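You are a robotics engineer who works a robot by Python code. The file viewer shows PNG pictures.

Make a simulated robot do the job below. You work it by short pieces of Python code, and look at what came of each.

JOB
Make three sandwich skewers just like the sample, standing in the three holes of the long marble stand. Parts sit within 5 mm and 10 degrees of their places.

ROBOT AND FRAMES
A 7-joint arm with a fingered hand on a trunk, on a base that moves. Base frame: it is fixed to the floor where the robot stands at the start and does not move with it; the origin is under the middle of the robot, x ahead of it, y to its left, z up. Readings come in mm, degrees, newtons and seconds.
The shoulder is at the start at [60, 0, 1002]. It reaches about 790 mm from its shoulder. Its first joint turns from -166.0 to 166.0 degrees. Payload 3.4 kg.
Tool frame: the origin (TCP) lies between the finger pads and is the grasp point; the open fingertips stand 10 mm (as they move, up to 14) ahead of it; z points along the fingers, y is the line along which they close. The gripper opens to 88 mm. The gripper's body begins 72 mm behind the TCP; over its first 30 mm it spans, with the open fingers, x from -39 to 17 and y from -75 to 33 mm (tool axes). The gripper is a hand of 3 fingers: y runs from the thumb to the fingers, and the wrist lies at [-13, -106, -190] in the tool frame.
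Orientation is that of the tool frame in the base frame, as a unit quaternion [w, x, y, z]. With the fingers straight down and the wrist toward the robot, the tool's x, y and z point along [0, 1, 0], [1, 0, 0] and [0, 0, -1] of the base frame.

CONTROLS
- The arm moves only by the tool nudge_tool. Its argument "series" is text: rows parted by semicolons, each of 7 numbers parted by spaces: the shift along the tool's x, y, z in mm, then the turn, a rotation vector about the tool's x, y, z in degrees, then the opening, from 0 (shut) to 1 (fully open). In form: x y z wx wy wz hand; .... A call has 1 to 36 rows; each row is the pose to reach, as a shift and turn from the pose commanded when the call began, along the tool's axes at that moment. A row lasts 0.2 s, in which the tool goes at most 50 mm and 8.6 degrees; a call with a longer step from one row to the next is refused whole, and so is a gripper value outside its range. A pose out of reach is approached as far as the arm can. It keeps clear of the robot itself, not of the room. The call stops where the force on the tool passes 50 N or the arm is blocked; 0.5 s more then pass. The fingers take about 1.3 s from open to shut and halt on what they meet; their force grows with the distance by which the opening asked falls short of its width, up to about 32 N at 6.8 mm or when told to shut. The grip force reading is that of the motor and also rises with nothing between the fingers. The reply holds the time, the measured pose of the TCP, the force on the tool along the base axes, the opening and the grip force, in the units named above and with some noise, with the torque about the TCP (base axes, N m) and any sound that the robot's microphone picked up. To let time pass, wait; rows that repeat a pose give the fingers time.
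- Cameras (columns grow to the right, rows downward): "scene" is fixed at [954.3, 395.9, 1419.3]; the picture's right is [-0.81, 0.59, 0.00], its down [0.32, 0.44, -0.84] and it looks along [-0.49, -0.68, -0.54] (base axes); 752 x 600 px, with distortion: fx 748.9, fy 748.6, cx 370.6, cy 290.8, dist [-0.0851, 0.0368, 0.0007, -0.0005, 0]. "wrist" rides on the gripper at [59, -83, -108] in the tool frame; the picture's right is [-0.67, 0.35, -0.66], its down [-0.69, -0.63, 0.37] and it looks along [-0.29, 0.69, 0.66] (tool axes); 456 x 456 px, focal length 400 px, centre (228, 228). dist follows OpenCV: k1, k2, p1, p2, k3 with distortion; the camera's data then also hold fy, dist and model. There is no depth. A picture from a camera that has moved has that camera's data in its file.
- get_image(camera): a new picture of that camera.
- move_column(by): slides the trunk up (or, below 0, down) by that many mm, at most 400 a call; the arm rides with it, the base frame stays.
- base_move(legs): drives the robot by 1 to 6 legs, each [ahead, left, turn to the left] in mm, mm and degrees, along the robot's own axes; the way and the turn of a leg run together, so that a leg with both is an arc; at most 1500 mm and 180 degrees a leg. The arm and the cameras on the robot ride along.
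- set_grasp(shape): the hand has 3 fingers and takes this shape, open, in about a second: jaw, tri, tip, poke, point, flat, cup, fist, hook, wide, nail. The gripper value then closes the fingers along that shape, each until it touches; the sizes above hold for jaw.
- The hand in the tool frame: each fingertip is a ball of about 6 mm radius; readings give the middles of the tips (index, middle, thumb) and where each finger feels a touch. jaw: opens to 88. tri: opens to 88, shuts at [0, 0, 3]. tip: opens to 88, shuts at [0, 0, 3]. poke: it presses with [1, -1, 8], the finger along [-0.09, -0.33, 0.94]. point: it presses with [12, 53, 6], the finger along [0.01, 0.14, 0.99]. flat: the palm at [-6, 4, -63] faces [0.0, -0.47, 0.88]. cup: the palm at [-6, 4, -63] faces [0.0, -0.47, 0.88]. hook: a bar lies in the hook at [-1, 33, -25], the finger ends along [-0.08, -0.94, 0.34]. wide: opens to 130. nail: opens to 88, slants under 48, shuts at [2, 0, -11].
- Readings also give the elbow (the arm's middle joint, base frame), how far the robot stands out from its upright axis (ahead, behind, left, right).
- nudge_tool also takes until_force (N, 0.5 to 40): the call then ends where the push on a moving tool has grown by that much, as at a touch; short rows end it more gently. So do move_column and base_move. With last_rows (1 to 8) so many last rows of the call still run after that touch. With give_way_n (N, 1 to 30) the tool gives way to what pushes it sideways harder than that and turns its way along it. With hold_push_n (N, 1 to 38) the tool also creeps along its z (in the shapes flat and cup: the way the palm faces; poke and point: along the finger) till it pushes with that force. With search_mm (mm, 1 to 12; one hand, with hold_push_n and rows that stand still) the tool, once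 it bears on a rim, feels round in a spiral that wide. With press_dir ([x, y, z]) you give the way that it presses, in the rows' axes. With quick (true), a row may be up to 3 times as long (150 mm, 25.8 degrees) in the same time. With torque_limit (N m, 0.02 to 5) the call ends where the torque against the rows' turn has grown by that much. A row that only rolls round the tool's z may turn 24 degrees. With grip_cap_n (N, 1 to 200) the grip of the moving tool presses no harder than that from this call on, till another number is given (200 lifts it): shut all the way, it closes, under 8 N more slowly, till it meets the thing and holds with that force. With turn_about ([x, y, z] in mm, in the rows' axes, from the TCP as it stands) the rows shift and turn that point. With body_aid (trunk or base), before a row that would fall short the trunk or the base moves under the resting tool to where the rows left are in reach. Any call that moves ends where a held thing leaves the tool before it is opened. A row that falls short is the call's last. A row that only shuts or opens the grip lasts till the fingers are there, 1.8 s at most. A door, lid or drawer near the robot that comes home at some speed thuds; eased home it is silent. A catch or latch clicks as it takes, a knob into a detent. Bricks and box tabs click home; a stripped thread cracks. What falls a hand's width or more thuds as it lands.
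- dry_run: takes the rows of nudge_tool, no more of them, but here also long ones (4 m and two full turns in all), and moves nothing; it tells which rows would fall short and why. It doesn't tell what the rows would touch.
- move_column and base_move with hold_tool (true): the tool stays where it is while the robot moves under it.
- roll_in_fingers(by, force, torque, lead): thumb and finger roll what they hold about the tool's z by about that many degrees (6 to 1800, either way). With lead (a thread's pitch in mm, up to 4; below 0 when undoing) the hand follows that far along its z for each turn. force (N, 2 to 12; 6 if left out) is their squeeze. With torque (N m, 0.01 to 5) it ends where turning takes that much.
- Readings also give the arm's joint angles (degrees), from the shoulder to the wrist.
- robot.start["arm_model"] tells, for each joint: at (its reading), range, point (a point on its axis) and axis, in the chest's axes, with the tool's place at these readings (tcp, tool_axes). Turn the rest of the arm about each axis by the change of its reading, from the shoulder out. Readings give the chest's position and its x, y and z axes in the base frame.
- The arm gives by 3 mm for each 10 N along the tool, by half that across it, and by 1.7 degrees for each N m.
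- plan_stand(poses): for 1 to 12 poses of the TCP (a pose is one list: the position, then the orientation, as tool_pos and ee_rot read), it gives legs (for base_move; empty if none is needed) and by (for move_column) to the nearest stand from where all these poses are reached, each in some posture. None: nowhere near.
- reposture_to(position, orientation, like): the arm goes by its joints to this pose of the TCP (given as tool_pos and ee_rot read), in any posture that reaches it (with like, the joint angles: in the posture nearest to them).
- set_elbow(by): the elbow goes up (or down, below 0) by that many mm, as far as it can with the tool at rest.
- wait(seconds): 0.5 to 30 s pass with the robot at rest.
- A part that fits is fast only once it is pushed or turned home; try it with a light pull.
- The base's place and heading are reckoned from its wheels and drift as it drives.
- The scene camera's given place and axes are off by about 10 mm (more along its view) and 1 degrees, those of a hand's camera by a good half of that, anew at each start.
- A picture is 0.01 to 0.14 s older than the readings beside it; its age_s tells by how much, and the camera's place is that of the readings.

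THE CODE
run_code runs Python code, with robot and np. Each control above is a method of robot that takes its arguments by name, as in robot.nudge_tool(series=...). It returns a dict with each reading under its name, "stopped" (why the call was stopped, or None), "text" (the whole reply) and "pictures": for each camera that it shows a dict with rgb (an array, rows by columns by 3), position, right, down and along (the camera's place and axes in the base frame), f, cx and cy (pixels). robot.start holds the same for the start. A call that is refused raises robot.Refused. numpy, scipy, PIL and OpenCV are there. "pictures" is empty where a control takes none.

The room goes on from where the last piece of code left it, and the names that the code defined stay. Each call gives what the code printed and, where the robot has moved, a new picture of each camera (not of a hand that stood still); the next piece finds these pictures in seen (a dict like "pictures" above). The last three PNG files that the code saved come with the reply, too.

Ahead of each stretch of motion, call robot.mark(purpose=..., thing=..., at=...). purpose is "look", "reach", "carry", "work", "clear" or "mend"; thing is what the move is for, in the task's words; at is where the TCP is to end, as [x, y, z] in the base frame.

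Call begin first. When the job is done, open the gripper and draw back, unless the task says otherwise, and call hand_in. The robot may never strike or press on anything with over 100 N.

Request:
begin()

```text
The code runs in /workdir/runs/start0.
time_s: 0.0
tool_pos: [392.4, -104.6, 1158.6]
ee_rot: [0.0, 0.707, 0.707, 0.0]
wrist_force: [0.2, 0.1, -0.4]
moment: [0.02, -0.02, -0.01]
width: 87.7
gripper_force: 0.0
shape: jaw
fingertips: [[4.2, 48.6, 1.4], [-9.2, 49.3, 3.3], [0.0, -49.5, 1.1]]
joint angles: [17.7, -17.1, -7.1, 96.9, 13.9, 66.6, -26.9]
elbow: [18.4, 9.3, 1259.4]
trunk travel left (down, up): [-475.0, 115.0]
robot x, y, heading: [-3.2, -2.6, -0.1]
stands out: [457.0, 245.0, 238.0, 237.0]
chest position: [-2.2, 0.0, 1001.6]
chest axes: [[1.0, 0.0, 0.0007], [0.0, 1.0, -0.0004], [-0.0007, 0.0004, 1.0]]
at 0 s; pictures: scene, wrist
```

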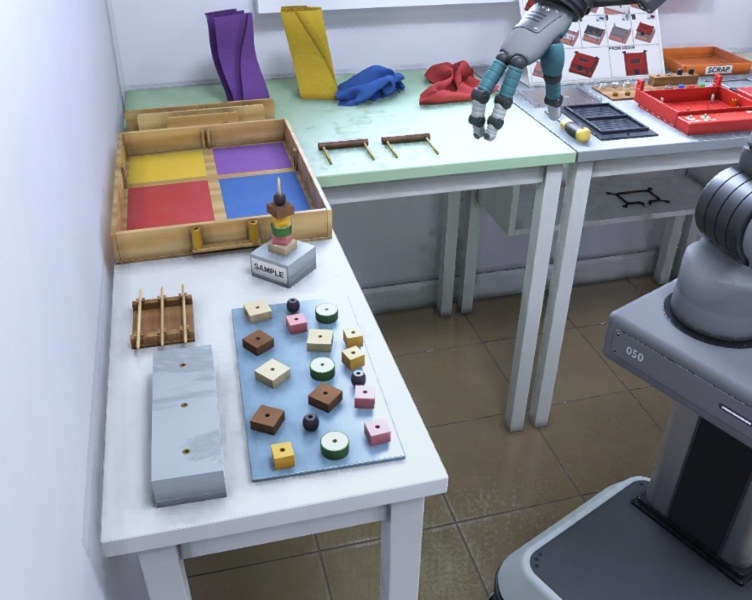

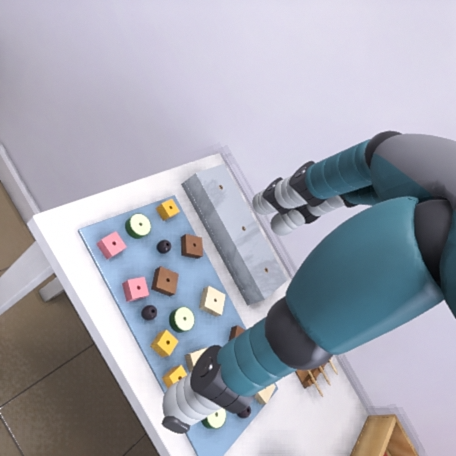

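```python
import cv2, json
from PIL import Image
print({k:v for k,v in robot.start.items() if k not in('pictures',)})
for k,p in robot.start['pictures'].items():
    print(k,{a:b for a,b in p.items() if a!='rgb'})
def crop(rgb,x0,y0,x1,y1,s,name):
    im=Image.fromarray(rgb[y0:y1,x0:x1]).resize(((x1-x0)*s,(y1-y0)*s),Image.BICUBIC); im.save(name)
S0=robot.start['pictures']['scene']; W0=robot.start['pictures']['wrist']
crop(S0['rgb'],230,160,340,300,8,'a.png')
crop(S0['rgb'],110,270,420,520,4,'b.png')
crop(W0['rgb'],60,140,360,456,3,'c.png')
```

```text
{'stopped': None, 'text': 'time_s: 0.0\ntool_pos: [392.4, -104.6, 1158.6]\nee_rot: [0.0, 0.707, 0.707, 0.0]\nwrist_force: [0.2, 0.1, -0.4]\nmoment: [0.02, -0.02, -0.01]\nwidth: 87.7\ngripper_force: 0.0\nshape: jaw\nfingertips: [[4.2, 48.6, 1.4], [-9.2, 49.3, 3.3], [0.0, -49.5, 1.1]]\njoint angles: [17.7, -17.1, -7.1, 96.9, 13.9, 66.6, -26.9]\nelbow: [18.4, 9.3, 1259.4]\ntrunk travel left (down, up): [-475.0, 115.0]\nrobot x, y, heading: [-3.2, -2.6, -0.1]\nstands out: [457.0, 245.0, 238.0, 237.0]\nchest position: [-2.2, 0.0, 1001.6]\nchest axes: [[1.0, 0.0, 0.0007], [0.0, 1.0, -0.0004], [-0.0007, 0.0004, 1.0]]', 'time_s': 0.0, 'tool_pos': [392.4, -104.6, 1158.6], 'ee_rot': [0.0, 0.707, 0.707, 0.0], 'wrist_force': [0.2, 0.1, -0.4], 'moment': [0.02, -0.02, -0.01], 'width': 87.7, 'gripper_force': 0.0, 'shape': 'jaw', 'fingertips': [[4.2, 48.6, 1.4], [-9.2, 49.3, 3.3], [0.0, -49.5, 1.1]], 'joint angles': [17.7, -17.1, -7.1, 96.9, 13.9, 66.6, -26.9], 'elbow': [18.4, 9.3, 1259.4], 'trunk travel left (down, up)': [-475.0, 115.0], 'robot x, y, heading': [-3.2, -2.6, -0.1], 'stands out': [457.0, 245.0, 238.0, 237.0], 'chest position': [-2.2, 0.0, 1001.6], 'chest axes': [[1.0, 0.0, 0.0007], [0.0, 1.0, -0.0004], [-0.0007, 0.0004, 1.0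]], 'arm_model': {'at': [17.74, -17.14, -7.11, 96.92, 13.91, 66.56, -26.86], 'range': [[-164.0, 164.0], [-84.0, 118.0], [-147.0, 147.0], [2.0, 147.0], [-164.0, 164.0], [-115.0, 115.0], [-172.0, 172.0]], 'point': [[60.6, -0.3, -153.2], [60.7, -0.4, 0.3], [38.8, 6.6, 75.0], [17.4, 8.9, 259.2], [100.2, -30.9, 310.2], [288.9, -118.5, 347.0], [331.0, -118.5, 291.1]], 'axis': [[-0.0007, 0.0004, -1.0], [0.3046, 0.9525, 0.0002], [-0.28, 0.0894, 0.9558], [0.415, 0.9091, 0.0366], [0.8931, -0.4147, 0.1743], [0.3611, 0.892, 0.272], [0.6014, 0.0002, -0.7989]], 'slides': [False, False, False, False, False, False, False], 'tcp': [394.7, -105.8, 157.2], 'tool_axes': [[0.0001, 1.0, 0.0003], [1.0, -0.0001, -0.0005], [-0.0005, 0.0003, -1.0]]}}
scene {'position': array([ 954.3,  395.9, 1419.3]), 'right': array([-0.8105,  0.5857,  0.    ]), 'down': array([ 0.3161,  0.4374, -0.8419]), 'along': array([-0.4931, -0.6824, -0.5396]), 'f': 748.9, 'cx': 370.6, 'cy': 290.8, 'fy': 748.6, 'dist': array([-0.0851,  0.0368,  0.0007, -0.0005,  0.    ]), 'model': 'radial', 'age_s': 0.097}
wrist {'position': array([ 308.8,  -45.8, 1266.7]), 'right': array([ 0.3466, -0.6698,  0.6568]), 'down': array([-0.6298, -0.685 , -0.3663]), 'along': array([ 0.6952, -0.2867, -0.6592]), 'f': 400.3, 'cx': 228.0, 'cy': 228.0, 'age_s': 0.032}
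at 0 s; pictures: a.png, b.png, c.png
```

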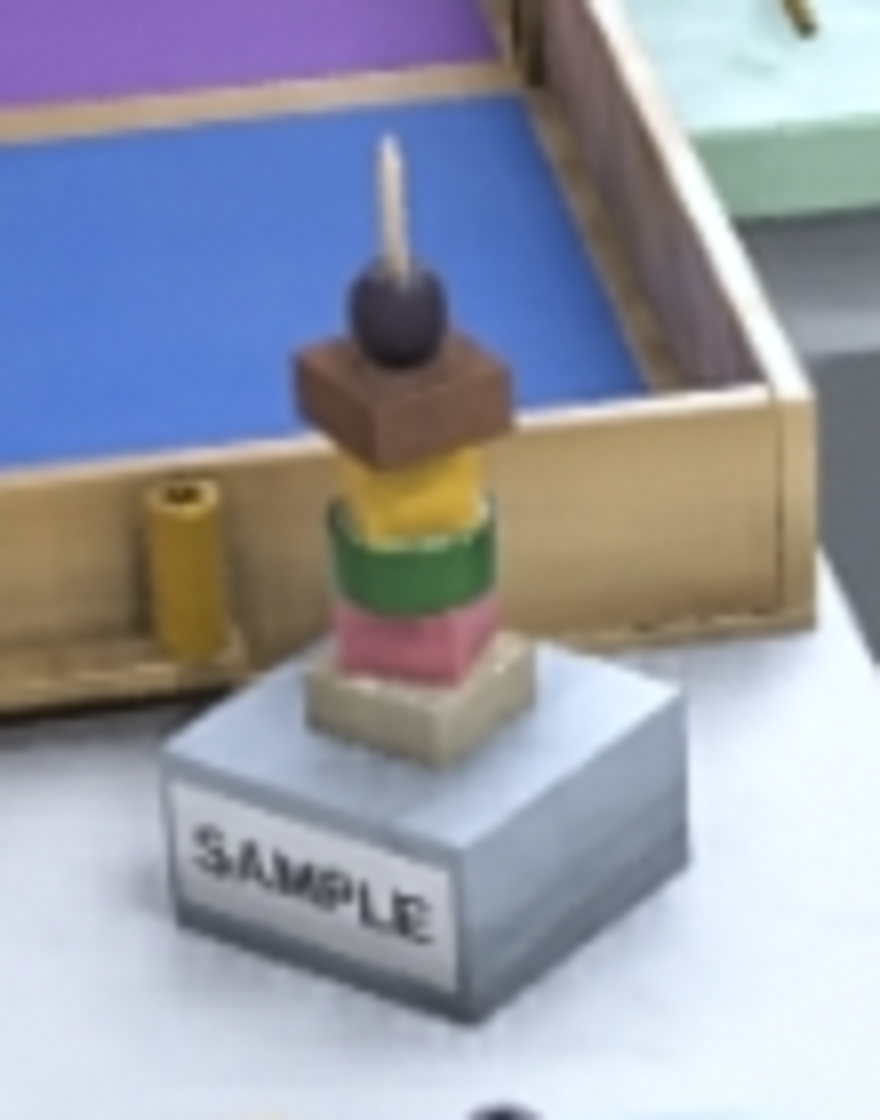

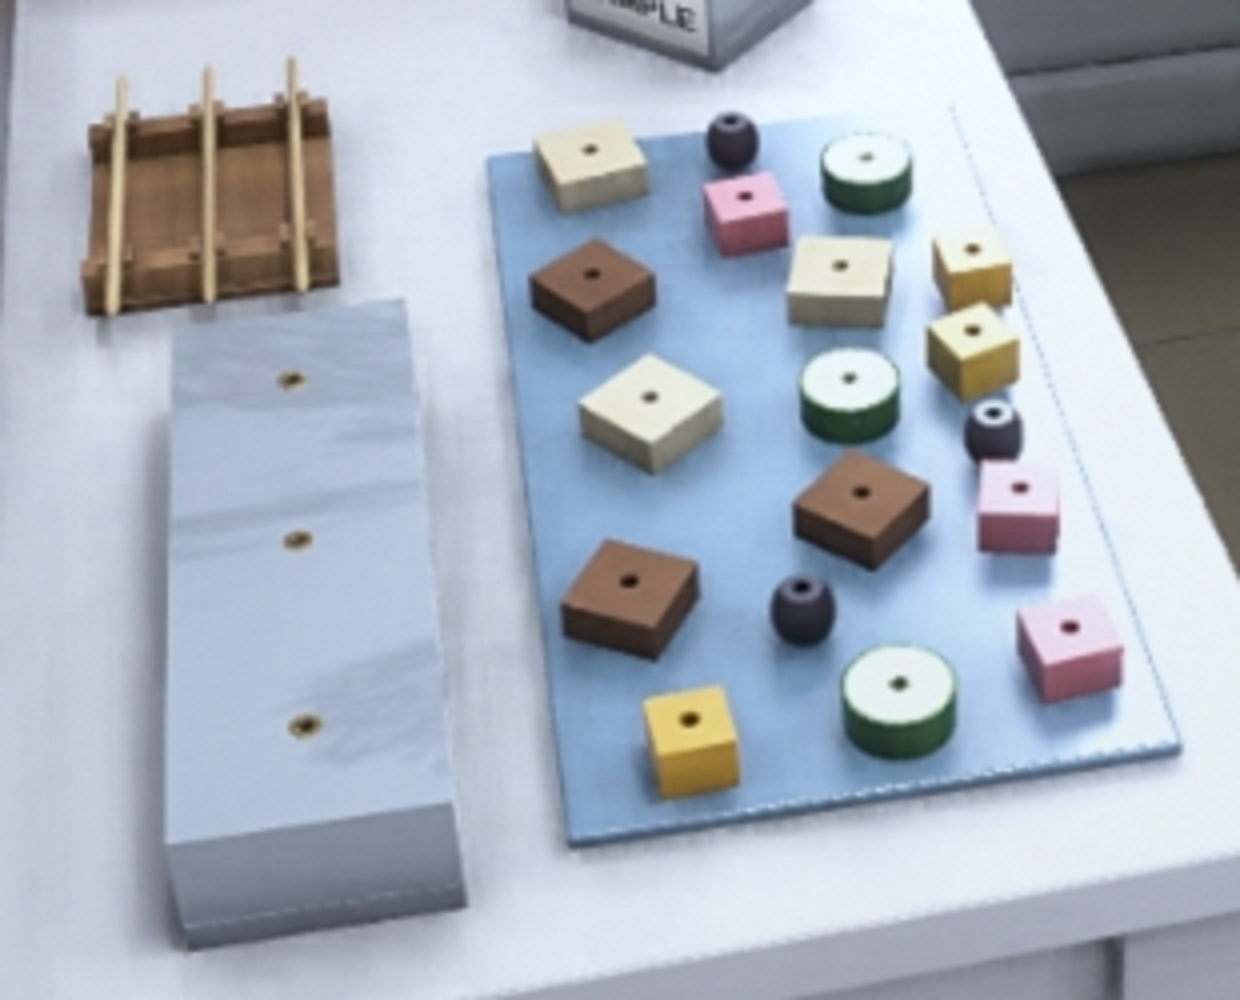

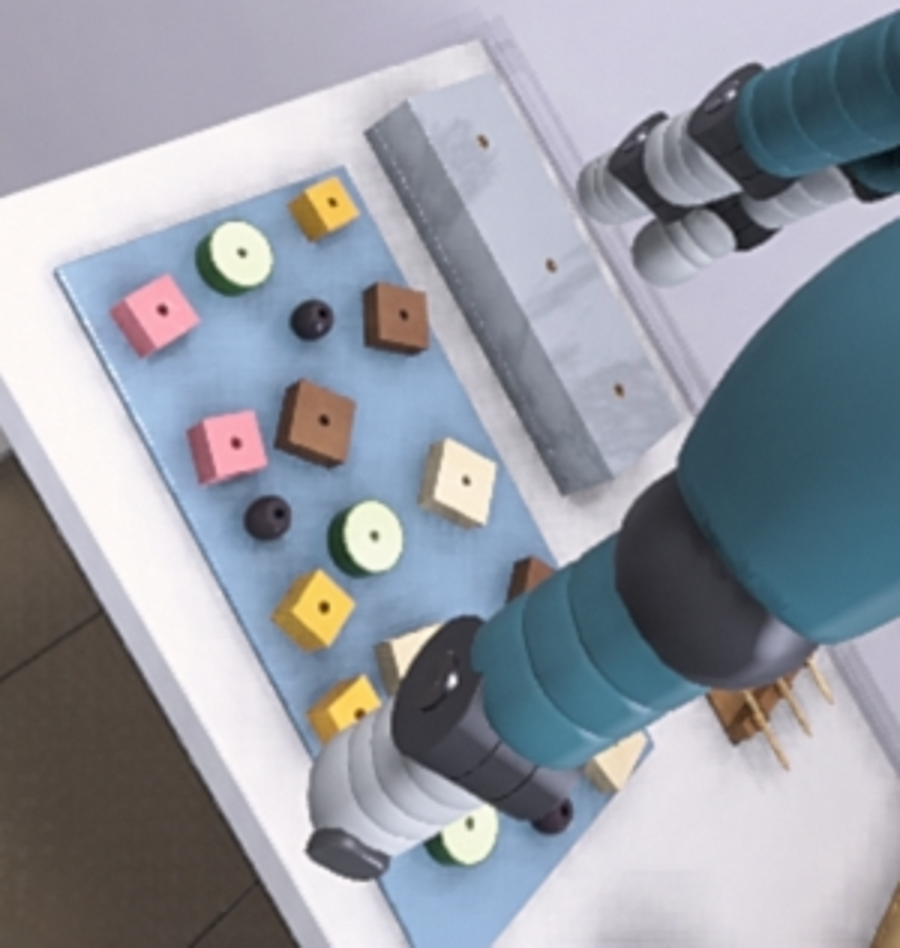

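```python
def avg(cam,n=12):
    ps=[robot.get_image(camera=cam) for _ in range(n)]
    ps=[p['pictures'][cam] if 'pictures' in p else p for p in ps]
    P=dict(ps[-1]); P['rgb']=np.clip(np.mean([p['rgb'].astype(float) for p in ps],0)+.5,0,255).astype(np.uint8)
    P['position']=np.mean([p['position'] for p in ps],0)
    return P
import time
t=time.time()
S0=avg('scene',16); W0=avg('wrist',8); print(time.time()-t)
def K(P): return np.array([[P['f'],0,P['cx']],[0,P.get('fy',P['f']),P['cy']],[0,0,1.]])
def Rc(P):
    R=np.array([P['right'],P['down'],P['along']],float).T
    u,s,v=np.linalg.svd(R); return u@v
def ray(P,uv):
    n=cv2.undistortPoints(np.array([[uv]],float),K(P),np.array(P.get('dist',np.zeros(5)),float))[0,0]
    d=Rc(P)@np.array([n[0],n[1],1]); return d/np.linalg.norm(d)
def proj(P,X):
    X=np.atleast_2d(np.array(X,float)); c=(X-P['position'])@Rc(P)
    return cv2.projectPoints(c,np.zeros(3),np.zeros(3),K(P),np.array(P.get('dist',np.zeros(5)),float))[0][:,0]
def onz(P,uv,z):
    d=ray(P,uv); return P['position']+d*(z-P['position'][2])/d[2]
def tri(obs):
    A=np.zeros((3,3));b=np.zeros(3)
    for P,uv in obs:
        d=ray(P,uv);M=np.eye(3)-np.outer(d,d);A+=M;b+=M@P['position']
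    X=np.linalg.solve(A,b)
    return X,[float(np.linalg.norm(np.cross(X-P['position'],ray(P,uv)))) for P,uv in obs]
def cb(x,y): return (110+(x+.5)/4-.5,270+(y+.5)/4-.5)
def cc(x,y): return (60+(x+.5)/3-.5,140+(y+.5)/3-.5)
pairs={'h1':((305,725),(483,141)),'h2':((297,540),(551,266)),'h3':((291,379),(619,390)),
'ch1':((690,719),(332,203)),'cu1':((900,683),(242,253)),'ham1':((1070,627),(162,310)),'ol1':((802,586),(320,314)),'br1':((630,581),(404,315)),
'br2':((862,492),(323,421)),'ham2':((1020,488),(236,443)),'ol2':((993,412),(277,514)),'cu2':((850,378),(374,537)),'wb1':((650,397),(466,481)),'ch2':((973,330),(324,607)),'ch3':((973,248),(360,713)),'cu3':((866,157),(469,824)),
'mat1':((1180,745),(57,271)),'mat2':((570,840),(345,167)),'sk1':((292,58),(787,769)),'sk2':((208,66),(808,734)),'sk3':((122,75),(831,703))}
for k,(a,b) in pairs.items():
    X,e=tri([(S0,cb(*a)),(W0,cc(*b))]); print(k,X.round(1),np.round(e,1))
crop(S0['rgb'],245,170,325,290,9,'a.png')
crop(S0['rgb'],120,275,210,360,10,'b.png')
```

```text
13.348633050918579
h1 [ 783.1 -172.   865.4] [3.1 3.1]
h2 [ 754.2 -241.   864.7] [3. 3.]
h3 [ 725.4 -309.5  864.7] [2.8 2.8]
ch1 [ 692.6 -131.5  847.8] [2.9 2.9]
cu1 [ 637.4 -113.7  843.9] [3. 3.]
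ham1 [ 587.5 -102.9  845. ] [2.6 2.6]
ol1 [ 640.1 -158.1  847.5] [2.2 2.2]
br1 [ 676.8 -192.9  844. ] [3.1 3.1]
br2 [ 601.5 -187.4  843. ] [2.6 2.6]
ham2 [ 563.9 -160.1  844.7] [2.8 2.8]
ol2 [ 551.1 -191.2  846.5] [2.1 2.1]
cu2 [ 574.9 -235.2  843. ] [2.6 2.6]
wb1 [ 630.1 -263.   843.5] [2.8 2.8]
ch2 [ 532.8 -228.7  846.8] [2.5 2.5]
ch3 [ 507.9 -264.5  847.1] [2.4 2.4]
cu3 [ 503.2 -335.8  842.1] [2.3 2.3]
mat1 [579.8 -62.9 827.2] [2.9 2.9]
mat2 [ 732.8 -129.   829.4] [3.7 3.7]
sk1 [ 637.3 -514.1  841.7] [2.5 2.5]
sk2 [ 665.  -525.1  842.3] [1.9 1.9]
sk3 [ 692.9 -538.2  842.5] [2.3 2.3]
at 0 s; pictures: a.png, b.png
```

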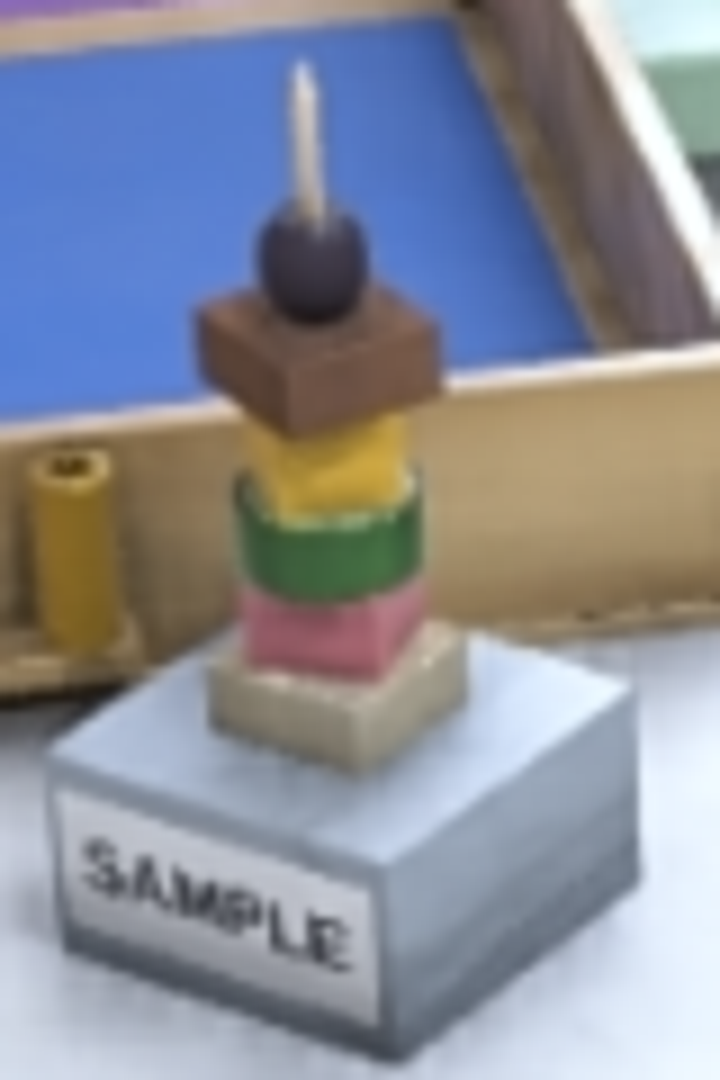

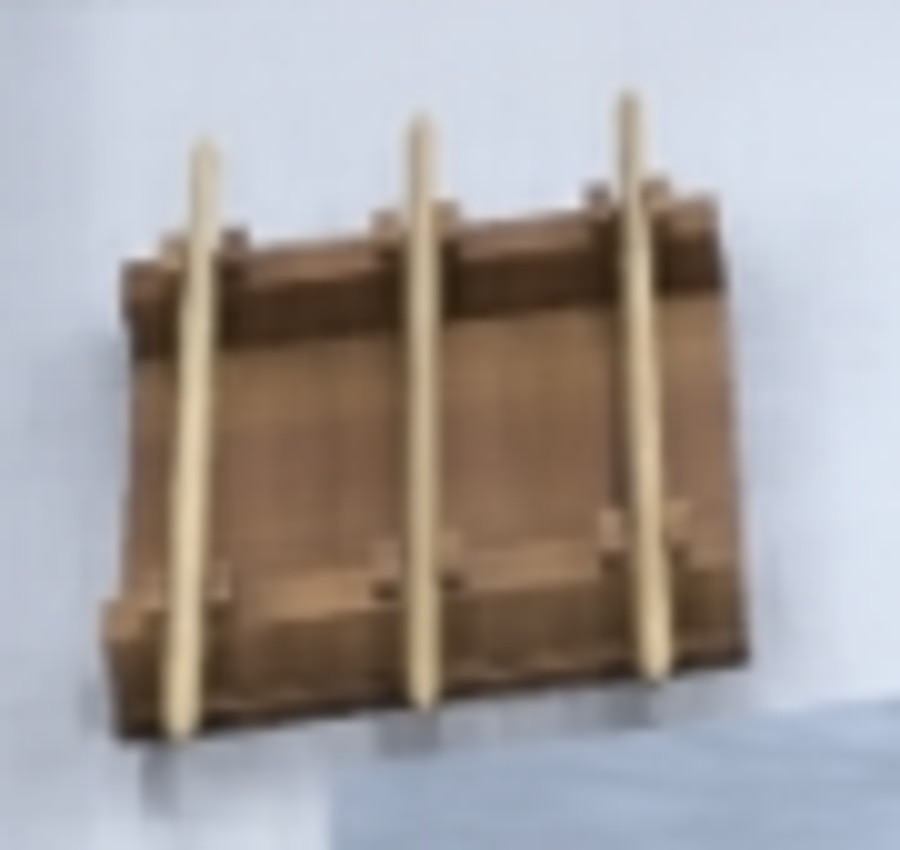

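```python
from scipy.spatial.transform import Rotation as Ro
from scipy.optimize import least_squares
np.set_printoptions(suppress=True,precision=2,linewidth=160)
th=np.arctan2(-(783.1-725.4),(309.5-172)); V=np.array([np.cos(th),np.sin(th),0]); U=np.array([-np.sin(th),np.cos(th),0]); Z=np.array([0,0,1.])
print(np.degrees(th))
def uv(X): X=np.array(X); return np.array([X@U,X@V,X[2]])
for n,p,z in [('tab near-left front',(447,477),825),('tab near-left back',(101,541),825),('tab back',(114,265),825),('tab front far',(335,240),825),
  ('base fl',(497,590),250),('base f',(640,480),250),('leg',(405,590),500)]:
    print(n,onz(S0,p,z),uv(onz(S0,p,z)))
for z in (700,750,800,850): print('chest',z,onz(S0,(610,315),z),onz(S0,(752,380),z))
def cr(x,y): return (120+(x+.5)/10-.5,275+(y+.5)/10-.5)
for p in [(628,88),(657,685),(421,113),(424,712),(206,135),(180,742),(630,195),(645,530),(415,215),(420,560),(205,243),(190,585)]:
    print(p,uv(onz(S0,cr(*p),843)))
def cs(x,y): return (245+(x+.5)/9-.5,170+(y+.5)/9-.5)
for p in [(48,760),(385,865),(637,690)]: print('blk',uv(onz(S0,cs(*p),865)))
for p in [(65,945),(395,1060),(640,880)]: print('blk',uv(onz(S0,cs(*p),825)))
for p in [(167,845),(452,801),(404,298),(173,320)]: print('stand',uv(onz(S0,cb(*p),865)))
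for p in [(188,950),(467,906)]: print('stand',uv(onz(S0,cb(*p),825)))
crop(S0['rgb'],0,0,752,600,2,'a.png')
```

```text
-22.764692764226073
tab near-left front [560.4  -10.38 825.  ] [207.27 520.76 825.  ]
tab near-left back [ 890.63 -142.42  825.  ] [213.3  876.36 825.  ]
tab back [ 693.62 -652.56  825.  ] [-333.33  892.1   825.  ]
tab front far [ 367.93 -515.58  825.  ] [-333.04  538.77  825.  ]
base fl [ 285.59 -141.13  250.  ] [-19.63 317.95 250.  ]
base f [-141.65 -155.11  250.  ] [-197.84  -70.6   250.  ]
leg [ 533.48 -103.38  500.  ] [111.1  531.92 500.  ]
chest 700 [  10.17 -212.01  700.  ] [-27.97  32.64 700.  ]
chest 750 [  75.8  -169.76  750.  ] [ 40.31  57.9  750.  ]
chest 800 [ 141.43 -127.5   800.  ] [108.59  83.15 800.  ]
chest 850 [207.06 -85.24 850.  ] [176.87 108.4  850.  ]
(628, 88) [-223.18  785.55  843.  ]
(657, 685) [-73.84 784.73 843.  ]
(421, 113) [-223.12  815.22  843.  ]
(424, 712) [-74.63 814.38 843.  ]
(206, 135) [-224.17  845.85  843.  ]
(180, 742) [-75.08 845.22 843.  ]
(630, 195) [-193.79  785.82  843.  ]
(645, 530) [-109.42  785.49  843.  ]
(415, 215) [-195.44  815.95  843.  ]
(420, 560) [-109.16  814.97  843.  ]
(205, 243) [-194.79  845.2   843.  ]
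(190, 585) [-110.21  844.91  843.  ]
blk [-247.72  683.01  865.  ]
blk [-201.11  633.17  865.  ]
blk [-248.77  584.08  865.  ]
blk [-254.61  682.92  825.  ]
blk [-205.67  633.29  825.  ]
blk [-253.6   584.34  825.  ]
stand [182.72 821.46 865.  ]
stand [183.01 751.14 865.  ]
stand [-33.65 751.68 865.  ]
stand [-38.11 822.03 865.  ]
stand [180.97 822.72 825.  ]
stand [181.46 751.63 825.  ]
at 0 s; pictures: a.png
```

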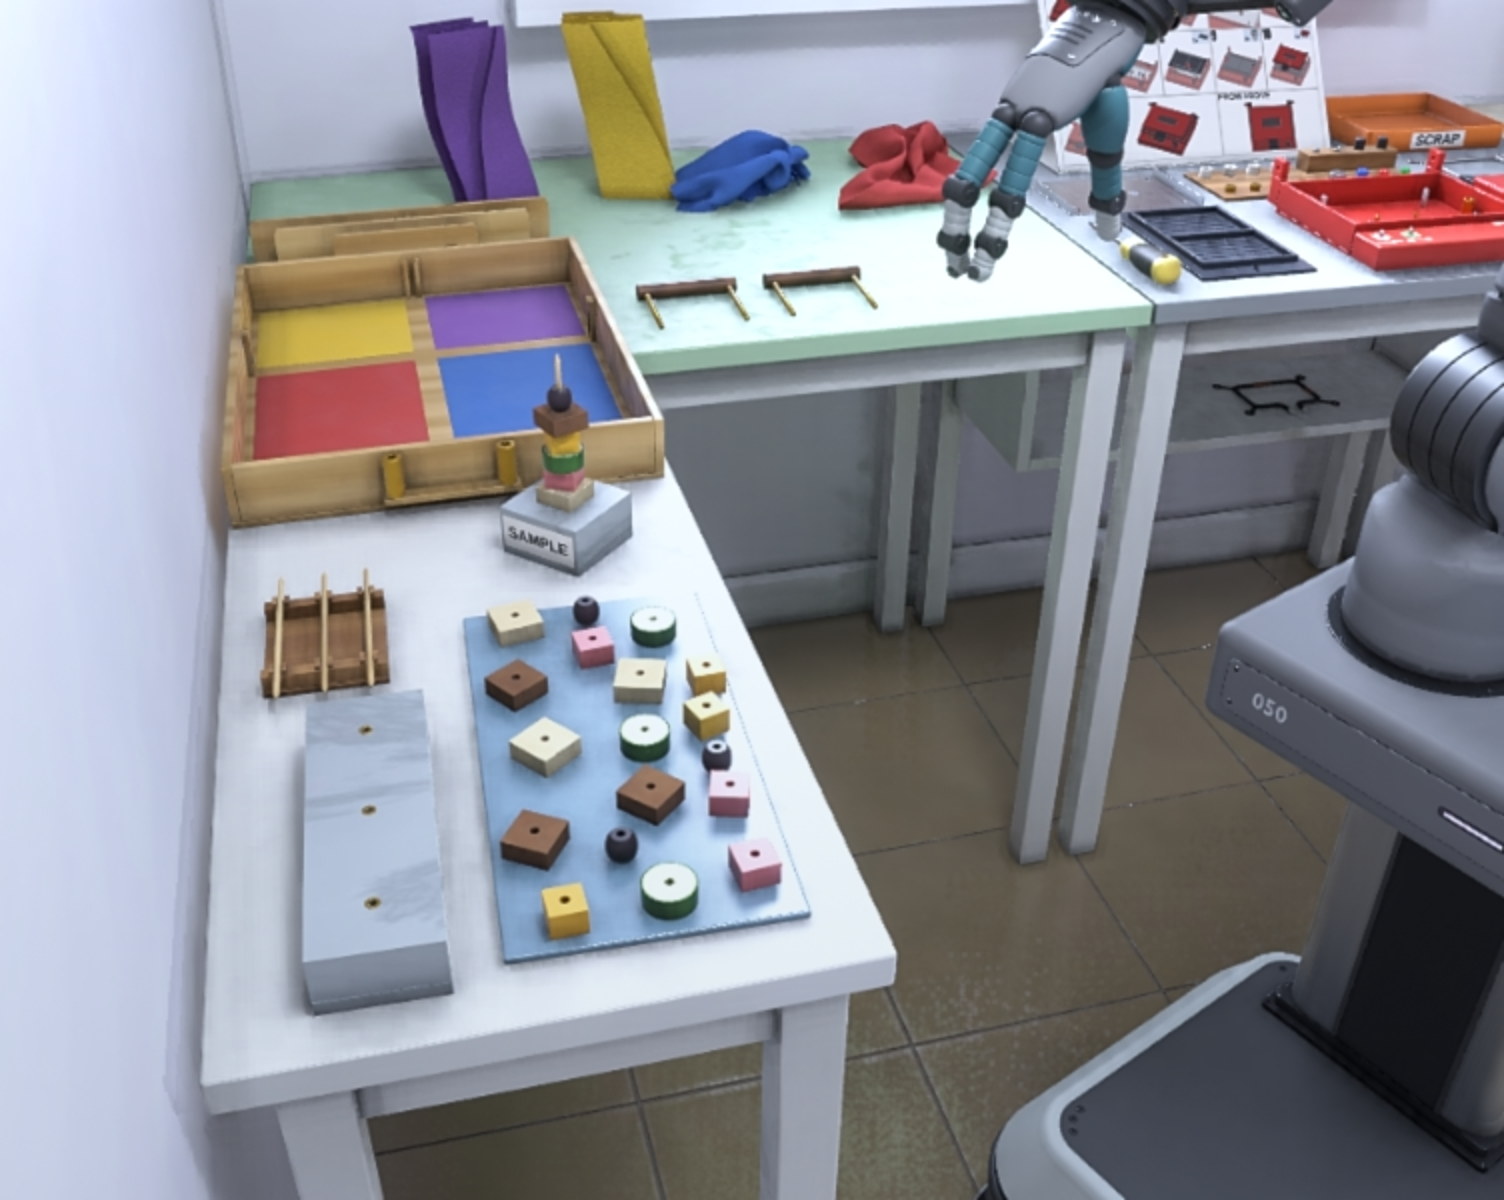

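```python
def W(u,v,z): return u*U+v*V+z*Z
AM=robot.start['arm_model']
Q0=np.array(AM['at']); PT=np.array(AM['point']); AX=np.array(AM['axis']); AX/=np.linalg.norm(AX,axis=1)[:,None]; RG=np.array(AM['range'])
T0=np.array(AM['tcp']); RT0=np.array(AM['tool_axes']).T
def fk(q,full=False):
    R=np.eye(3);t=np.zeros(3);pts=[]
    for i in range(7):
        pts.append(R@PT[i]+t)
        Ri=Ro.from_rotvec(AX[i]*np.radians(q[i]-Q0[i])).as_matrix()
        t=R@(PT[i]-Ri@PT[i])+t; R=R@Ri
    return (R@T0+t,R@RT0,pts) if full else (R@T0+t,R@RT0)
p,R,pts=fk(np.zeros(7),True); print(np.array(pts),p,R)
# sample axis
for px in [(303,58),(312,215)]:
    d=ray(S0,cs(*px)); c=W(-248,633.4,0); s=((c-S0['position'])[:2]@d[:2])/(d[:2]@d[:2]); print(uv(S0['position']+s*d))
im=Image.fromarray(S0['rgb'][190:262,258:306]).resize((48*16,72*16),Image.LANCZOS); im.save('a.png')
for t in [np.array([[1,0,0]])]: pass
```

```text
[[  60.6    -0.3  -153.2 ]
 [  60.71   -0.4     0.3 ]
 [  60.75   -0.42   78.46]
 [  95.14   -0.55  260.69]
 [  60.99   -0.55  360.07]
 [  61.19   -0.62  571.34]
 [  61.22   -0.66  641.32]] [ 90.98  11.95 786.59] [[ 0.  -0.8  0.6]
 [ 1.  -0.  -0. ]
 [ 0.   0.6  0.8]]
[-247.94  632.75  985.7 ]
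[-247.97  633.04  958.52]
at 0 s; pictures: a.png
```

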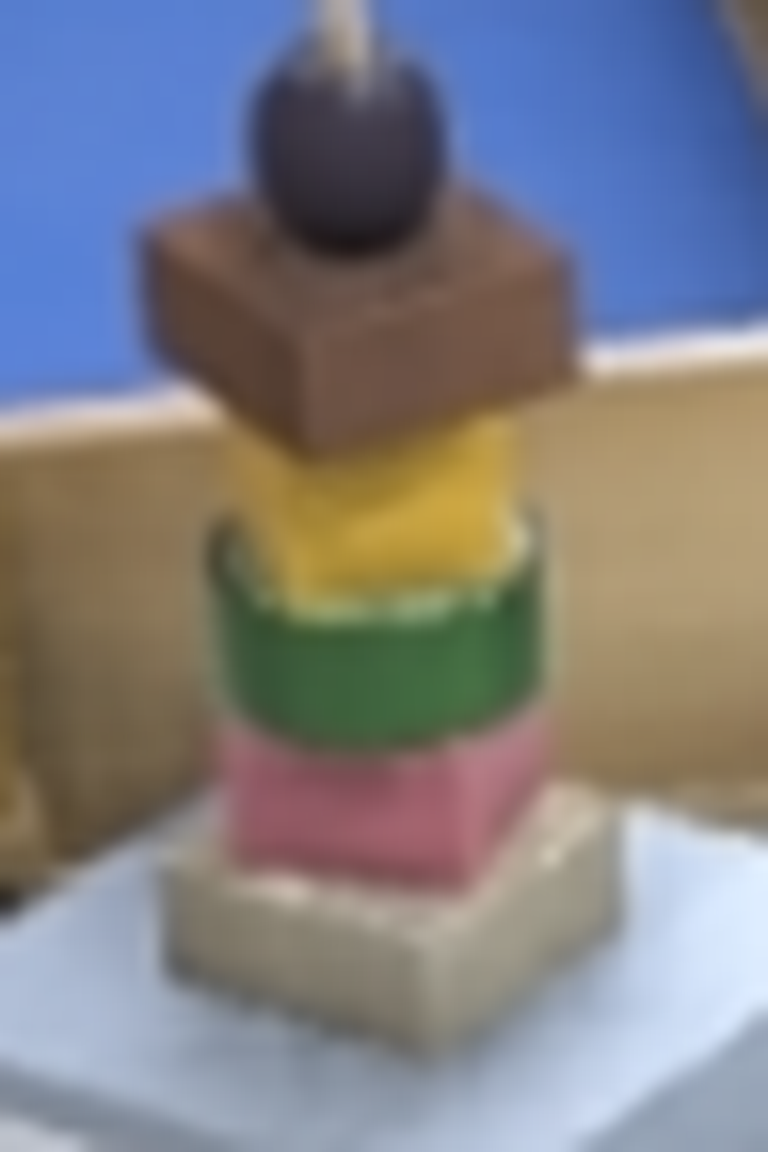

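```python
RD=np.array([U,V,-Z]).T   # fingers down, y away from robot
def rz(a): return Ro.from_rotvec(Z*np.radians(a)).as_matrix()
def rax(ax,a): return Ro.from_rotvec(np.array(ax,float)*np.radians(a)).as_matrix()
def Rpart(psi,tilt,tx=0):  # psi: ccw from above; tilt raises +x
    return rz(psi)@RD@rax([0,1,0],tilt)@rax([1,0,0],tx)
print((Rpart(0,25)[:,0]@Z), 'lean dir',uv(-Rpart(45,25)[:,2]), 'thumb',uv(-Rpart(45,25)[:,1]), 'z at 90',uv(Rpart(-30,90)[:,2]))
def jac(q):
    R=np.eye(3);t=np.zeros(3);a=[];p=[]
    for i in range(7):
        p.append(R@PT[i]+t);a.append(R@AX[i])
        Ri=Ro.from_rotvec(AX[i]*np.radians(q[i]-Q0[i])).as_matrix()
        t=R@(PT[i]-Ri@PT[i])+t; R=R@Ri
    x=R@T0+t
    J=np.array([np.r_[np.cross(a[i],x-p[i]),a[i]*200] for i in range(7)]).T
    return x,R@RT0,J,p
def ik(q,p,R,it=30):
    q=np.array(q,float)
    for _ in range(it):
        x,Rr,J,pts=jac(q)
        e=np.r_[p-x,200*Ro.from_matrix(R@Rr.T).as_rotvec()]
        n=np.linalg.norm(e)
        if n<.2: break
        if n>40: e*=40/n
        dq=J.T@np.linalg.solve(J@J.T+25*np.eye(6),e)
        q=np.clip(q+np.degrees(dq),RG[:,0],RG[:,1])
    return q,n,pts
def test(ub,vb,dz,poses):
    Rb=rz(np.degrees(th)); o=W(ub,vb,1001.6+dz)
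    for n,p,R in poses:
        q,e,pts=ik(Q0,Rb.T@(p-o),Rb.T@R,120)
        print('  %-8s'%n,q.round(0),round(e,1),'elb',uv(Rb@pts[3]+o).round(0),'wr',uv(Rb@pts[5]+o).round(0))
poses=[('sk1',W(-130,785,845),Rpart(0,0)),('sk3',W(-130,845,845),Rpart(0,0)),('in1',W(145,788,935),Rpart(-30,90)),('in3',W(-5,788,935),Rpart(-30,90)),
('th1',W(145,788,1000),Rpart(0,25)),('th1b',W(145,788,875),Rpart(-30,25)),('th3',W(-5,788,1000),Rpart(-30,25)),('th3b',W(-5,788,875),Rpart(45,25)),
('p1',W(130,580,840),Rpart(0,25)),('p2',W(-50,570,840),Rpart(30,25)),('p2b',W(-50,570,840),Rpart(-30,0)),('p3',W(-130,700,840),Rpart(20,25))]
for c in [(0,190,0),(0,220,0),(40,200,50),(0,200,-60)]:
    print(c);test(*c,poses)
```

```text
0.42261826174069944 lean dir [-0.3   0.3   0.91] thumb [-0.71 -0.71 -0.  ] z at 90 [ 0.87  0.5  -0.  ]
(0, 190, 0)
  sk1      [ 18.  36.  -1.  90.  33.  21. -46.] 0.0 elb [ -56.  423. 1192.] wr [-143.  679. 1035.]
  sk3      [ 14.  48.  -3.  69.  25.  28. -34.] 0.0 elb [ -56.  461. 1149.] wr [-143.  739. 1035.]
  in1      [ -6.  38.  -1. 117. 161.  66. -81.] 0.0 elb [  19.  436. 1187.] wr [ 34. 601. 922.]
  in3      [ 12.  40.  -6. 112. 137.  72. -68.] 0.0 elb [ -46.  439. 1180.] wr [-116.  601.  922.]
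  th1      [ 2. 22. 12. 86. 20. 32.  2.] 0.1 elb [   2.  380. 1230.] wr [  53.  682. 1166.]
  th1b     [-17.  29.   0. 101. -56.  14. 106.] 0.0 elb [  44.  400. 1213.] wr [ 119.  650. 1042.]
  th3      [ 9. 15.  5. 96.  3. 26. 32.] 0.0 elb [ -13.  349. 1245.] wr [ -31.  650. 1167.]
  th3b     [ 14.  59.  -2.  49.  47.  77. -65.] 0.0 elb [ -61.  484. 1106.] wr [-145.  778. 1042.]
  p1       [ -27.    2.  -17.  147.  132.   19. -110.] 13.3 elb [  10.  294. 1261.] wr [  39.  480. 1011.]
  p2       [  11.   21.  -24.  125.   63.   61. -101.] 0.0 elb [ -38.  367. 1235.] wr [-182.  524. 1007.]
  p2b      [ 79. -18.  75. 147. -13.   3.  44.] 21.5 elb [  77.  269. 1252.] wr [  -6.  481. 1038.]
  p3       [ 23.  41. -13.  89.  62.  63. -81.] 0.0 elb [ -86.  428. 1176.] wr [-252.  632. 1007.]
(0, 220, 0)
  sk1      [ 20.  31.  -0.  99.  39.  19. -54.] 0.0 elb [ -55.  434. 1208.] wr [-143.  679. 1035.]
  sk3      [ 16.  42.  -2.  81.  28.  24. -40.] 0.0 elb [ -56.  472. 1173.] wr [-143.  739. 1035.]
  in1      [ -9.  34.  -3. 124. 162.  70. -82.] 0.0 elb [  24.  454. 1198.] wr [ 34. 601. 922.]
  in3      [ 11.  37. -10. 119. 137.  76. -69.] 0.0 elb [ -40.  459. 1190.] wr [-116.  601.  922.]
  th1      [ 3. 16. 13. 95. 23. 30.  0.] 0.0 elb [   1.  384. 1244.] wr [  53.  682. 1167.]
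  th1b     [-11.  24.   8. 109. -73.  16. 122.] 0.1 elb [  30.  414. 1226.] wr [ 119.  650. 1042.]
  th3      [ 12.   8.   8. 104.   4.  24.  31.] 0.0 elb [ -11.  351. 1255.] wr [ -31.  650. 1167.]
  th3b     [ 14.  50.  -4.  65.  49.  73. -71.] 0.0 elb [ -56.  496. 1142.] wr [-145.  778. 1042.]
  p1       [-90. -27. -79. 147.  34. -14. -26.] 85.9 elb [-113.  314. 1237.] wr [  30.  509. 1038.]
  p2       [  10.   17.  -28.  131.   62.   62. -104.] 0.0 elb [ -34.  382. 1242.] wr [-182.  524. 1007.]
  p2b      [ 56. -23.  53. 147.   2.   4.  28.] 93.8 elb [  82.  259. 1250.] wr [   3.  503. 1072.]
  p3       [ 23.  37. -16.  97.  63.  63. -86.] 0.0 elb [ -80.  446. 1190.] wr [-252.  632. 1007.]
(40, 200, 50)
  sk1      [ 24.  43.   0.  89.  47.  19. -65.] 0.0 elb [ -43.  447. 1218.] wr [-143.  679. 1035.]
  sk3      [ 19.  55.  -3.  68.  35.  26. -47.] 0.0 elb [ -38.  480. 1174.] wr [-143.  739. 1035.]
  in1      [ -1.  46.  -2. 116. 156.  74. -81.] 0.0 elb [  41.  473. 1207.] wr [ 34. 601. 922.]
  in3      [ 19.  50.  -7. 107. 133.  78. -70.] 0.2 elb [ -35.  469. 1193.] wr [-116.  601.  922.]
  th1      [  6.  22.  10.  95.  35.  27. -16.] 0.1 elb [  31.  392. 1280.] wr [  53.  682. 1167.]
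  th1b     [-31.  34. -23. 107. -29.  -2.  84.] 0.0 elb [ 117.  416. 1249.] wr [ 119.  650. 1042.]
  th3      [ 12.  17.   2. 103.  20.  18.  11.] 0.0 elb [  18.  368. 1291.] wr [ -31.  650. 1167.]
  th3b     [ 18.  65.  -5.  49.  49.  77. -72.] 0.2 elb [ -39.  498. 1132.] wr [-145.  778. 1042.]
  p1       [ -33.   16.  -33.  147.  134.   36. -117.] 31.6 elb [  79.  355. 1294.] wr [  40.  491. 1015.]
  p2       [  17.   33.  -25.  120.   67.   64. -111.] 0.0 elb [ -24.  416. 1254.] wr [-182.  524. 1007.]
  p2b      [138. -13. 126. 147.  11. -13.  10.] 34.5 elb [  70.  337. 1301.] wr [  -9.  488. 1040.]
  p3       [ 28.  51. -14.  83.  64.  65. -88.] 0.2 elb [ -72.  454. 1190.] wr [-252.  632. 1007.]
(0, 200, -60)
  sk1      [ 16.  28.  -3.  91.  28.  28. -39.] 0.0 elb [ -45.  408. 1155.] wr [-143.  679. 1035.]
  sk3      [ 14.  41.  -4.  70.  22.  35. -30.] 0.0 elb [ -51.  451. 1115.] wr [-143.  739. 1035.]
  in1      [ -8.  25.  -2. 121. 160.  58. -78.] 0.0 elb [  17.  402. 1163.] wr [ 34. 601. 922.]
  in3      [ 10.  28.  -9. 117. 134.  67. -62.] 0.1 elb [ -33.  410. 1155.] wr [-116.  601.  922.]
  th1      [ 2. 18. 12. 81. 16. 41.  8.] 0.0 elb [   2.  374. 1179.] wr [  53.  682. 1167.]
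  th1b     [ -2.  21.  17. 101. -50.  23.  95.] 0.2 elb [  15.  386. 1172.] wr [ 119.  650. 1042.]
  th3      [11. 10.  8. 91.  2. 35. 33.] 0.0 elb [ -12.  340. 1192.] wr [ -31.  650. 1167.]
  th3b     [ 14.  52.  -3.  50.  47.  82. -62.] 0.0 elb [ -57.  480. 1075.] wr [-145.  778. 1042.]
  p1       [-24. -14. -13. 147.  73.  10. -51.] 14.2 elb [ -20.  238. 1203.] wr [  39.  479. 1013.]
  p2       [ 10.   9. -26. 125.  54.  65. -89.] 0.0 elb [ -27.  328. 1194.] wr [-182.  524. 1007.]
  p2b      [ 43. -24.  37. 147.  -4.  18.  30.] 8.4 elb [  69.  216. 1191.] wr [  -7.  475. 1034.]
  p3       [ 22.  33. -16.  90.  58.  68. -75.] 0.0 elb [ -73.  415. 1142.] wr [-252.  632. 1007.]
at 0 s; pictures: none, as the robot has not moved
```

```python
poses=[('sk1',W(-130,785,845),Rpart(0,0)),('sk3',W(-130,845,845),Rpart(0,0)),('sk3t',W(-130,845,845),Rpart(0,0,-10)),('in1',W(145,788,935),Rpart(-30,90)),('in3',W(-5,788,935),Rpart(-30,90)),
('th1',W(145,788,1000),Rpart(20,25)),('th1b',W(145,788,875),Rpart(-50,25)),('th3',W(-5,788,1000),Rpart(-50,25)),('th3b',W(-5,788,875),Rpart(20,25)),('ol',W(-5,788,1000),Rpart(0,0)),
('p1',W(130,580,840),Rpart(0,25)),('p2',W(-50,570,840),Rpart(20,25)),('p2b',W(-50,570,840),Rpart(-30,0)),('p2c',W(30,580,840),Rpart(0,0)),('p3',W(-130,700,840),Rpart(-20,25))]
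for c in [(0,150,0),(0,150,-70),(-20,160,-100)]:
    print(c);test(*c,poses)
print(uv(Rpart(0,0,-10)[:,2]))
from scipy.spatial.transform import Rotation as Ro
def quat(R): q=Ro.from_matrix(R).as_quat(); return [q[3],q[0],q[1],q[2]]
def mat(q): return Ro.from_quat([q[1],q[2],q[3],q[0]]).as_matrix()
print(robot.plan_stand(poses=[list(p)+quat(R) for n,p,R in poses[1:13]])['text'])
```

```text
(0, 150, 0)
  sk1      [ 15.  44.  -2.  77.  27.  26. -38.] 0.0 elb [ -56.  409. 1165.] wr [-143.  679. 1035.]
  sk3      [ 13.  60.  -5.  49.  21.  36. -27.] 0.1 elb [ -58.  446. 1103.] wr [-143.  739. 1035.]
  sk3t     [ 17.  53.   1.  66.  36.  19. -46.] 0.1 elb [ -65.  429. 1132.] wr [-143.  708. 1013.]
  in1      [ -4.  43.   2. 106. 159.  60. -80.] 0.0 elb [  13.  412. 1170.] wr [ 34. 601. 922.]
  in3      [ 14.  45.  -3. 102. 136.  66. -66.] 0.0 elb [ -53.  412. 1163.] wr [-116.  601.  922.]
  th1      [  2.  41.   8.  57.  31.  54. -21.] 0.1 elb [  -2.  408. 1175.] wr [  23.  720. 1167.]
  th1b     [ -5.  41.  23.  84. -72.  42. 127.] 0.0 elb [  28.  405. 1177.] wr [ 167.  650. 1042.]
  th3      [  4.  23.   8.  85. -34.  36.  82.] 0.1 elb [  -5.  344. 1228.] wr [  17.  650. 1167.]
  th3b     [ 14.  52.   0.  62.  49.  55. -51.] 0.0 elb [ -56.  430. 1135.] wr [-127.  720. 1042.]
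  ol       [ 5. 30.  4. 70. -1. 43. -1.] 0.0 elb [ -12.  370. 1210.] wr [ -18.  682. 1190.]
  p1       [ -19.    9.  -11.  139.  123.   19. -101.] 0.0 elb [  18.  284. 1254.] wr [  38.  474. 1007.]
  p2       [ 12.  22. -20. 122.  69.  55. -94.] 0.0 elb [ -39.  332. 1232.] wr [-172.  502. 1007.]
  p2b      [115.  -9. 112. 140. -69.  10.  96.] 0.0 elb [  34.  262. 1257.] wr [  -8.  472. 1030.]
  p2c      [-37.   5. -34. 140.   9.  -0.  -5.] 0.1 elb [  14.  262. 1259.] wr [  17.  474. 1030.]
  p3       [ 25.  31.  -2. 106.  78.  25. -66.] 0.0 elb [ -70.  358. 1208.] wr [-180.  569. 1007.]
(0, 150, -70)
  sk1      [ 15.  38.  -4.  73.  22.  35. -31.] 0.0 elb [ -50.  392. 1116.] wr [-143.  679. 1035.]
  sk3      [ 13.  56.  -5.  43.  17.  46. -23.] 0.2 elb [ -57.  439. 1049.] wr [-143.  739. 1035.]
  sk3t     [ 15.  47.  -2.  63.  29.  27. -36.] 0.0 elb [ -56.  416. 1086.] wr [-143.  708. 1013.]
  in1      [ -4.  31.   1. 108. 157.  52. -76.] 0.0 elb [  12.  375. 1137.] wr [ 34. 601. 922.]
  in3      [ 13.  34.  -4. 104. 133.  60. -59.] 0.0 elb [ -42.  379. 1129.] wr [-116.  601.  922.]
  th1      [  0.  44.   8.  39.  27.  66. -12.] 0.1 elb [   2.  416. 1096.] wr [  23.  720. 1167.]
  th1b     [ -3.  35.  26.  80. -62.  48. 115.] 0.0 elb [  23.  386. 1126.] wr [ 167.  650. 1042.]
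  th3      [  6.  22.  11.  74. -28.  47.  74.] 0.0 elb [  -7.  338. 1161.] wr [  17.  650. 1167.]
  th3b     [ 14.  47.  -1.  56.  45.  62. -43.] 0.1 elb [ -52.  419. 1083.] wr [-127.  720. 1042.]
  ol       [ 5. 31.  5. 56. -2. 56. -1.] 0.1 elb [ -12.  374. 1137.] wr [ -18.  682. 1190.]
  p1       [-10.  -4.  -2. 137.  70.  15. -47.] 0.0 elb [   1.  227. 1194.] wr [  38.  474. 1007.]
  p2       [ 11.  11. -21. 120.  59.  58. -79.] 0.1 elb [ -28.  287. 1182.] wr [-172.  502. 1007.]
  p2b      [ 47. -12.  43. 136. -24.  20.  48.] 0.0 elb [  37.  209. 1192.] wr [  -8.  472. 1030.]
  p2c      [ 19.  -8.  22. 136.   3.  15.   1.] 0.0 elb [  14.  208. 1194.] wr [  17.  474. 1030.]
  p3       [ 21.  22.  -6. 104.  61.  30. -46.] 0.0 elb [ -51.  330. 1161.] wr [-180.  569. 1007.]
(-20, 160, -100)
  sk1      [ 13.  33.  -3.  76.  18.  36. -26.] 0.0 elb [ -60.  385. 1103.] wr [-143.  679. 1035.]
  sk3      [ 12.  49.  -3.  49.  15.  46. -20.] 0.2 elb [ -67.  436. 1045.] wr [-143.  739. 1035.]
  sk3t     [ 13.  41.  -2.  67.  24.  28. -31.] 0.1 elb [ -66.  411. 1077.] wr [-143.  708. 1013.]
  in1      [ -7.  26.   1. 110. 160.  48. -77.] 0.0 elb [  -2.  363. 1122.] wr [ 34. 601. 922.]
  in3      [ 10.  27.  -5. 108. 134.  57. -58.] 0.0 elb [ -49.  367. 1118.] wr [-116.  601.  922.]
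  th1      [-2. 44.  9. 34. 23. 70. -7.] 0.0 elb [  -9.  426. 1066.] wr [  23.  720. 1167.]
  th1b     [ -2.  34.  31.  78. -62.  54. 114.] 0.1 elb [   3.  390. 1101.] wr [ 167.  650. 1042.]
  th3      [  6.  20.  15.  71. -30.  52.  75.] 0.0 elb [ -24.  342. 1135.] wr [  17.  650. 1167.]
  th3b     [ 12.  42.   0.  60.  43.  62. -39.] 0.0 elb [ -62.  416. 1073.] wr [-127.  720. 1042.]
  ol       [ 4. 30.  7. 52. -5. 61.  2.] 0.1 elb [ -26.  380. 1111.] wr [ -18.  682. 1190.]
  p1       [ -5. -10.   8. 136.  49.  16. -22.] 0.2 elb [ -17.  210. 1164.] wr [  38.  474. 1007.]
  p2       [  9.   3. -20. 123.  54.  58. -72.] 0.0 elb [ -39.  265. 1160.] wr [-172.  502. 1007.]
  p2b      [ 40. -19.  38. 136. -13.  27.  41.] 0.0 elb [  34.  190. 1157.] wr [  -8.  472. 1030.]
  p2c      [ 19. -15.  25. 135.   4.  22.   4.] 0.1 elb [   5.  191. 1162.] wr [  17.  474. 1030.]
  p3       [ 19.  16.  -7. 107.  54.  31. -37.] 0.1 elb [ -57.  317. 1144.] wr [-180.  569. 1007.]
[ 0.    0.17 -0.98]
legs: [[150.0, -225.0, 0.0]]
by: 100.0
at 0 s; pictures: scene, wrist
```

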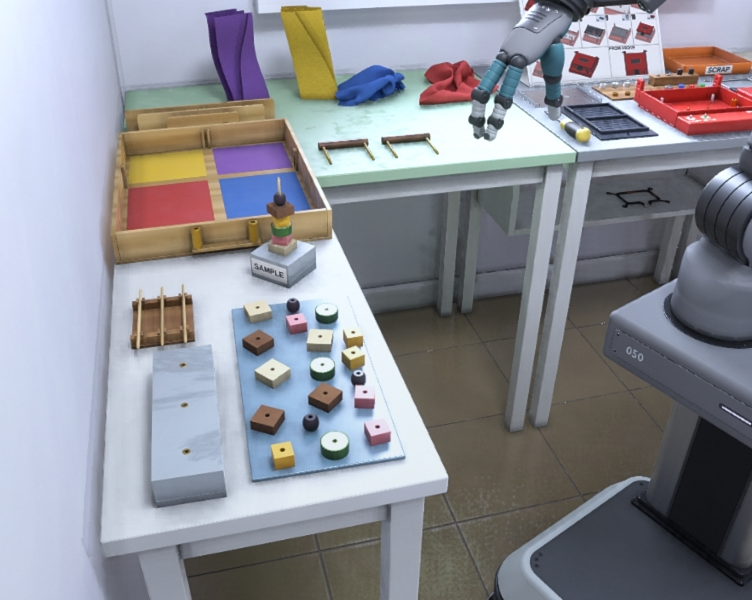

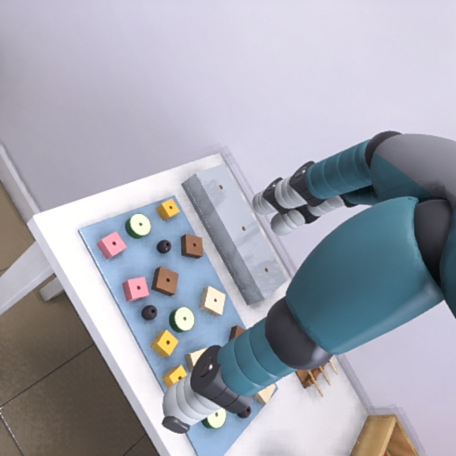

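```python
LOG=[]
def state(r):
    global cur
    cur=r; return r
def show(r):
    print('stopped',r['stopped'],'t',r['time_s'],'uvz',uv(r['tool_pos']).round(1),'F',r['wrist_force'],'w',r['width'],'gf',r['gripper_force'],'q',r['joint angles'])
robot.mark(purpose='reach',thing='first skewer',at=list(W(-105,550,1078)))
r=state(robot.base_move(legs=[[155,-28,-22.7]])); print(r['text'])
W1=avg('wrist',4)
r=state(robot.move_column(by=-80)); print(r['text'])
g=robot.get_image(camera='wrist'); print(g.keys()); print(g.get('text'))
```

```text
time_s: 1.7
tool_pos: [466.9, -302.8, 1160.1]
ee_rot: [0.001, 0.83, 0.558, 0.001]
wrist_force: [-0.2, -0.3, -0.4]
moment: [0.0, 0.01, 0.0]
width: 87.8
gripper_force: 0.0
shape: jaw
fingertips: [[4.2, 48.6, 1.4], [-9.2, 49.3, 3.3], [0.0, -49.5, 1.1]]
joint angles: [17.7, -17.2, -7.1, 97.0, 13.9, 66.5, -26.9]
elbow: [162.5, -56.9, 1262.6]
trunk travel left (down, up): [-475.0, 115.0]
robot x, y, heading: [148.3, -57.8, -22.2]
stands out: [457.0, 273.0, 279.0, 268.0]
chest position: [142.9, -56.5, 1001.7]
chest axes: [[0.9259, -0.3778, 0.0011], [0.3778, 0.9259, -0.0004], [-0.0008, 0.0008, 1.0]]
time_s: 3.2
tool_pos: [468.4, -302.2, 1080.2]
ee_rot: [0.001, 0.83, 0.558, 0.001]
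wrist_force: [0.8, -0.3, -0.5]
moment: [0.01, 0.01, 0.01]
width: 87.8
gripper_force: 0.0
shape: jaw
fingertips: [[4.2, 48.6, 1.4], [-9.2, 49.3, 3.3], [0.0, -49.5, 1.1]]
joint angles: [17.9, -17.2, -7.1, 97.0, 14.0, 66.5, -27.0]
elbow: [163.2, -55.0, 1181.6]
trunk travel left (down, up): [-395.0, 195.0]
robot x, y, heading: [148.2, -57.6, -22.2]
stands out: [457.0, 273.0, 279.0, 268.0]
chest position: [142.7, -56.2, 920.5]
chest axes: [[0.9261, -0.3772, 0.0007], [0.3772, 0.9261, -0.0004], [-0.0005, 0.0006, 1.0]]
dict_keys(['stopped', 'text', 'taken', 'pictures'])
taken
at 3 s; pictures: scene, wrist
```

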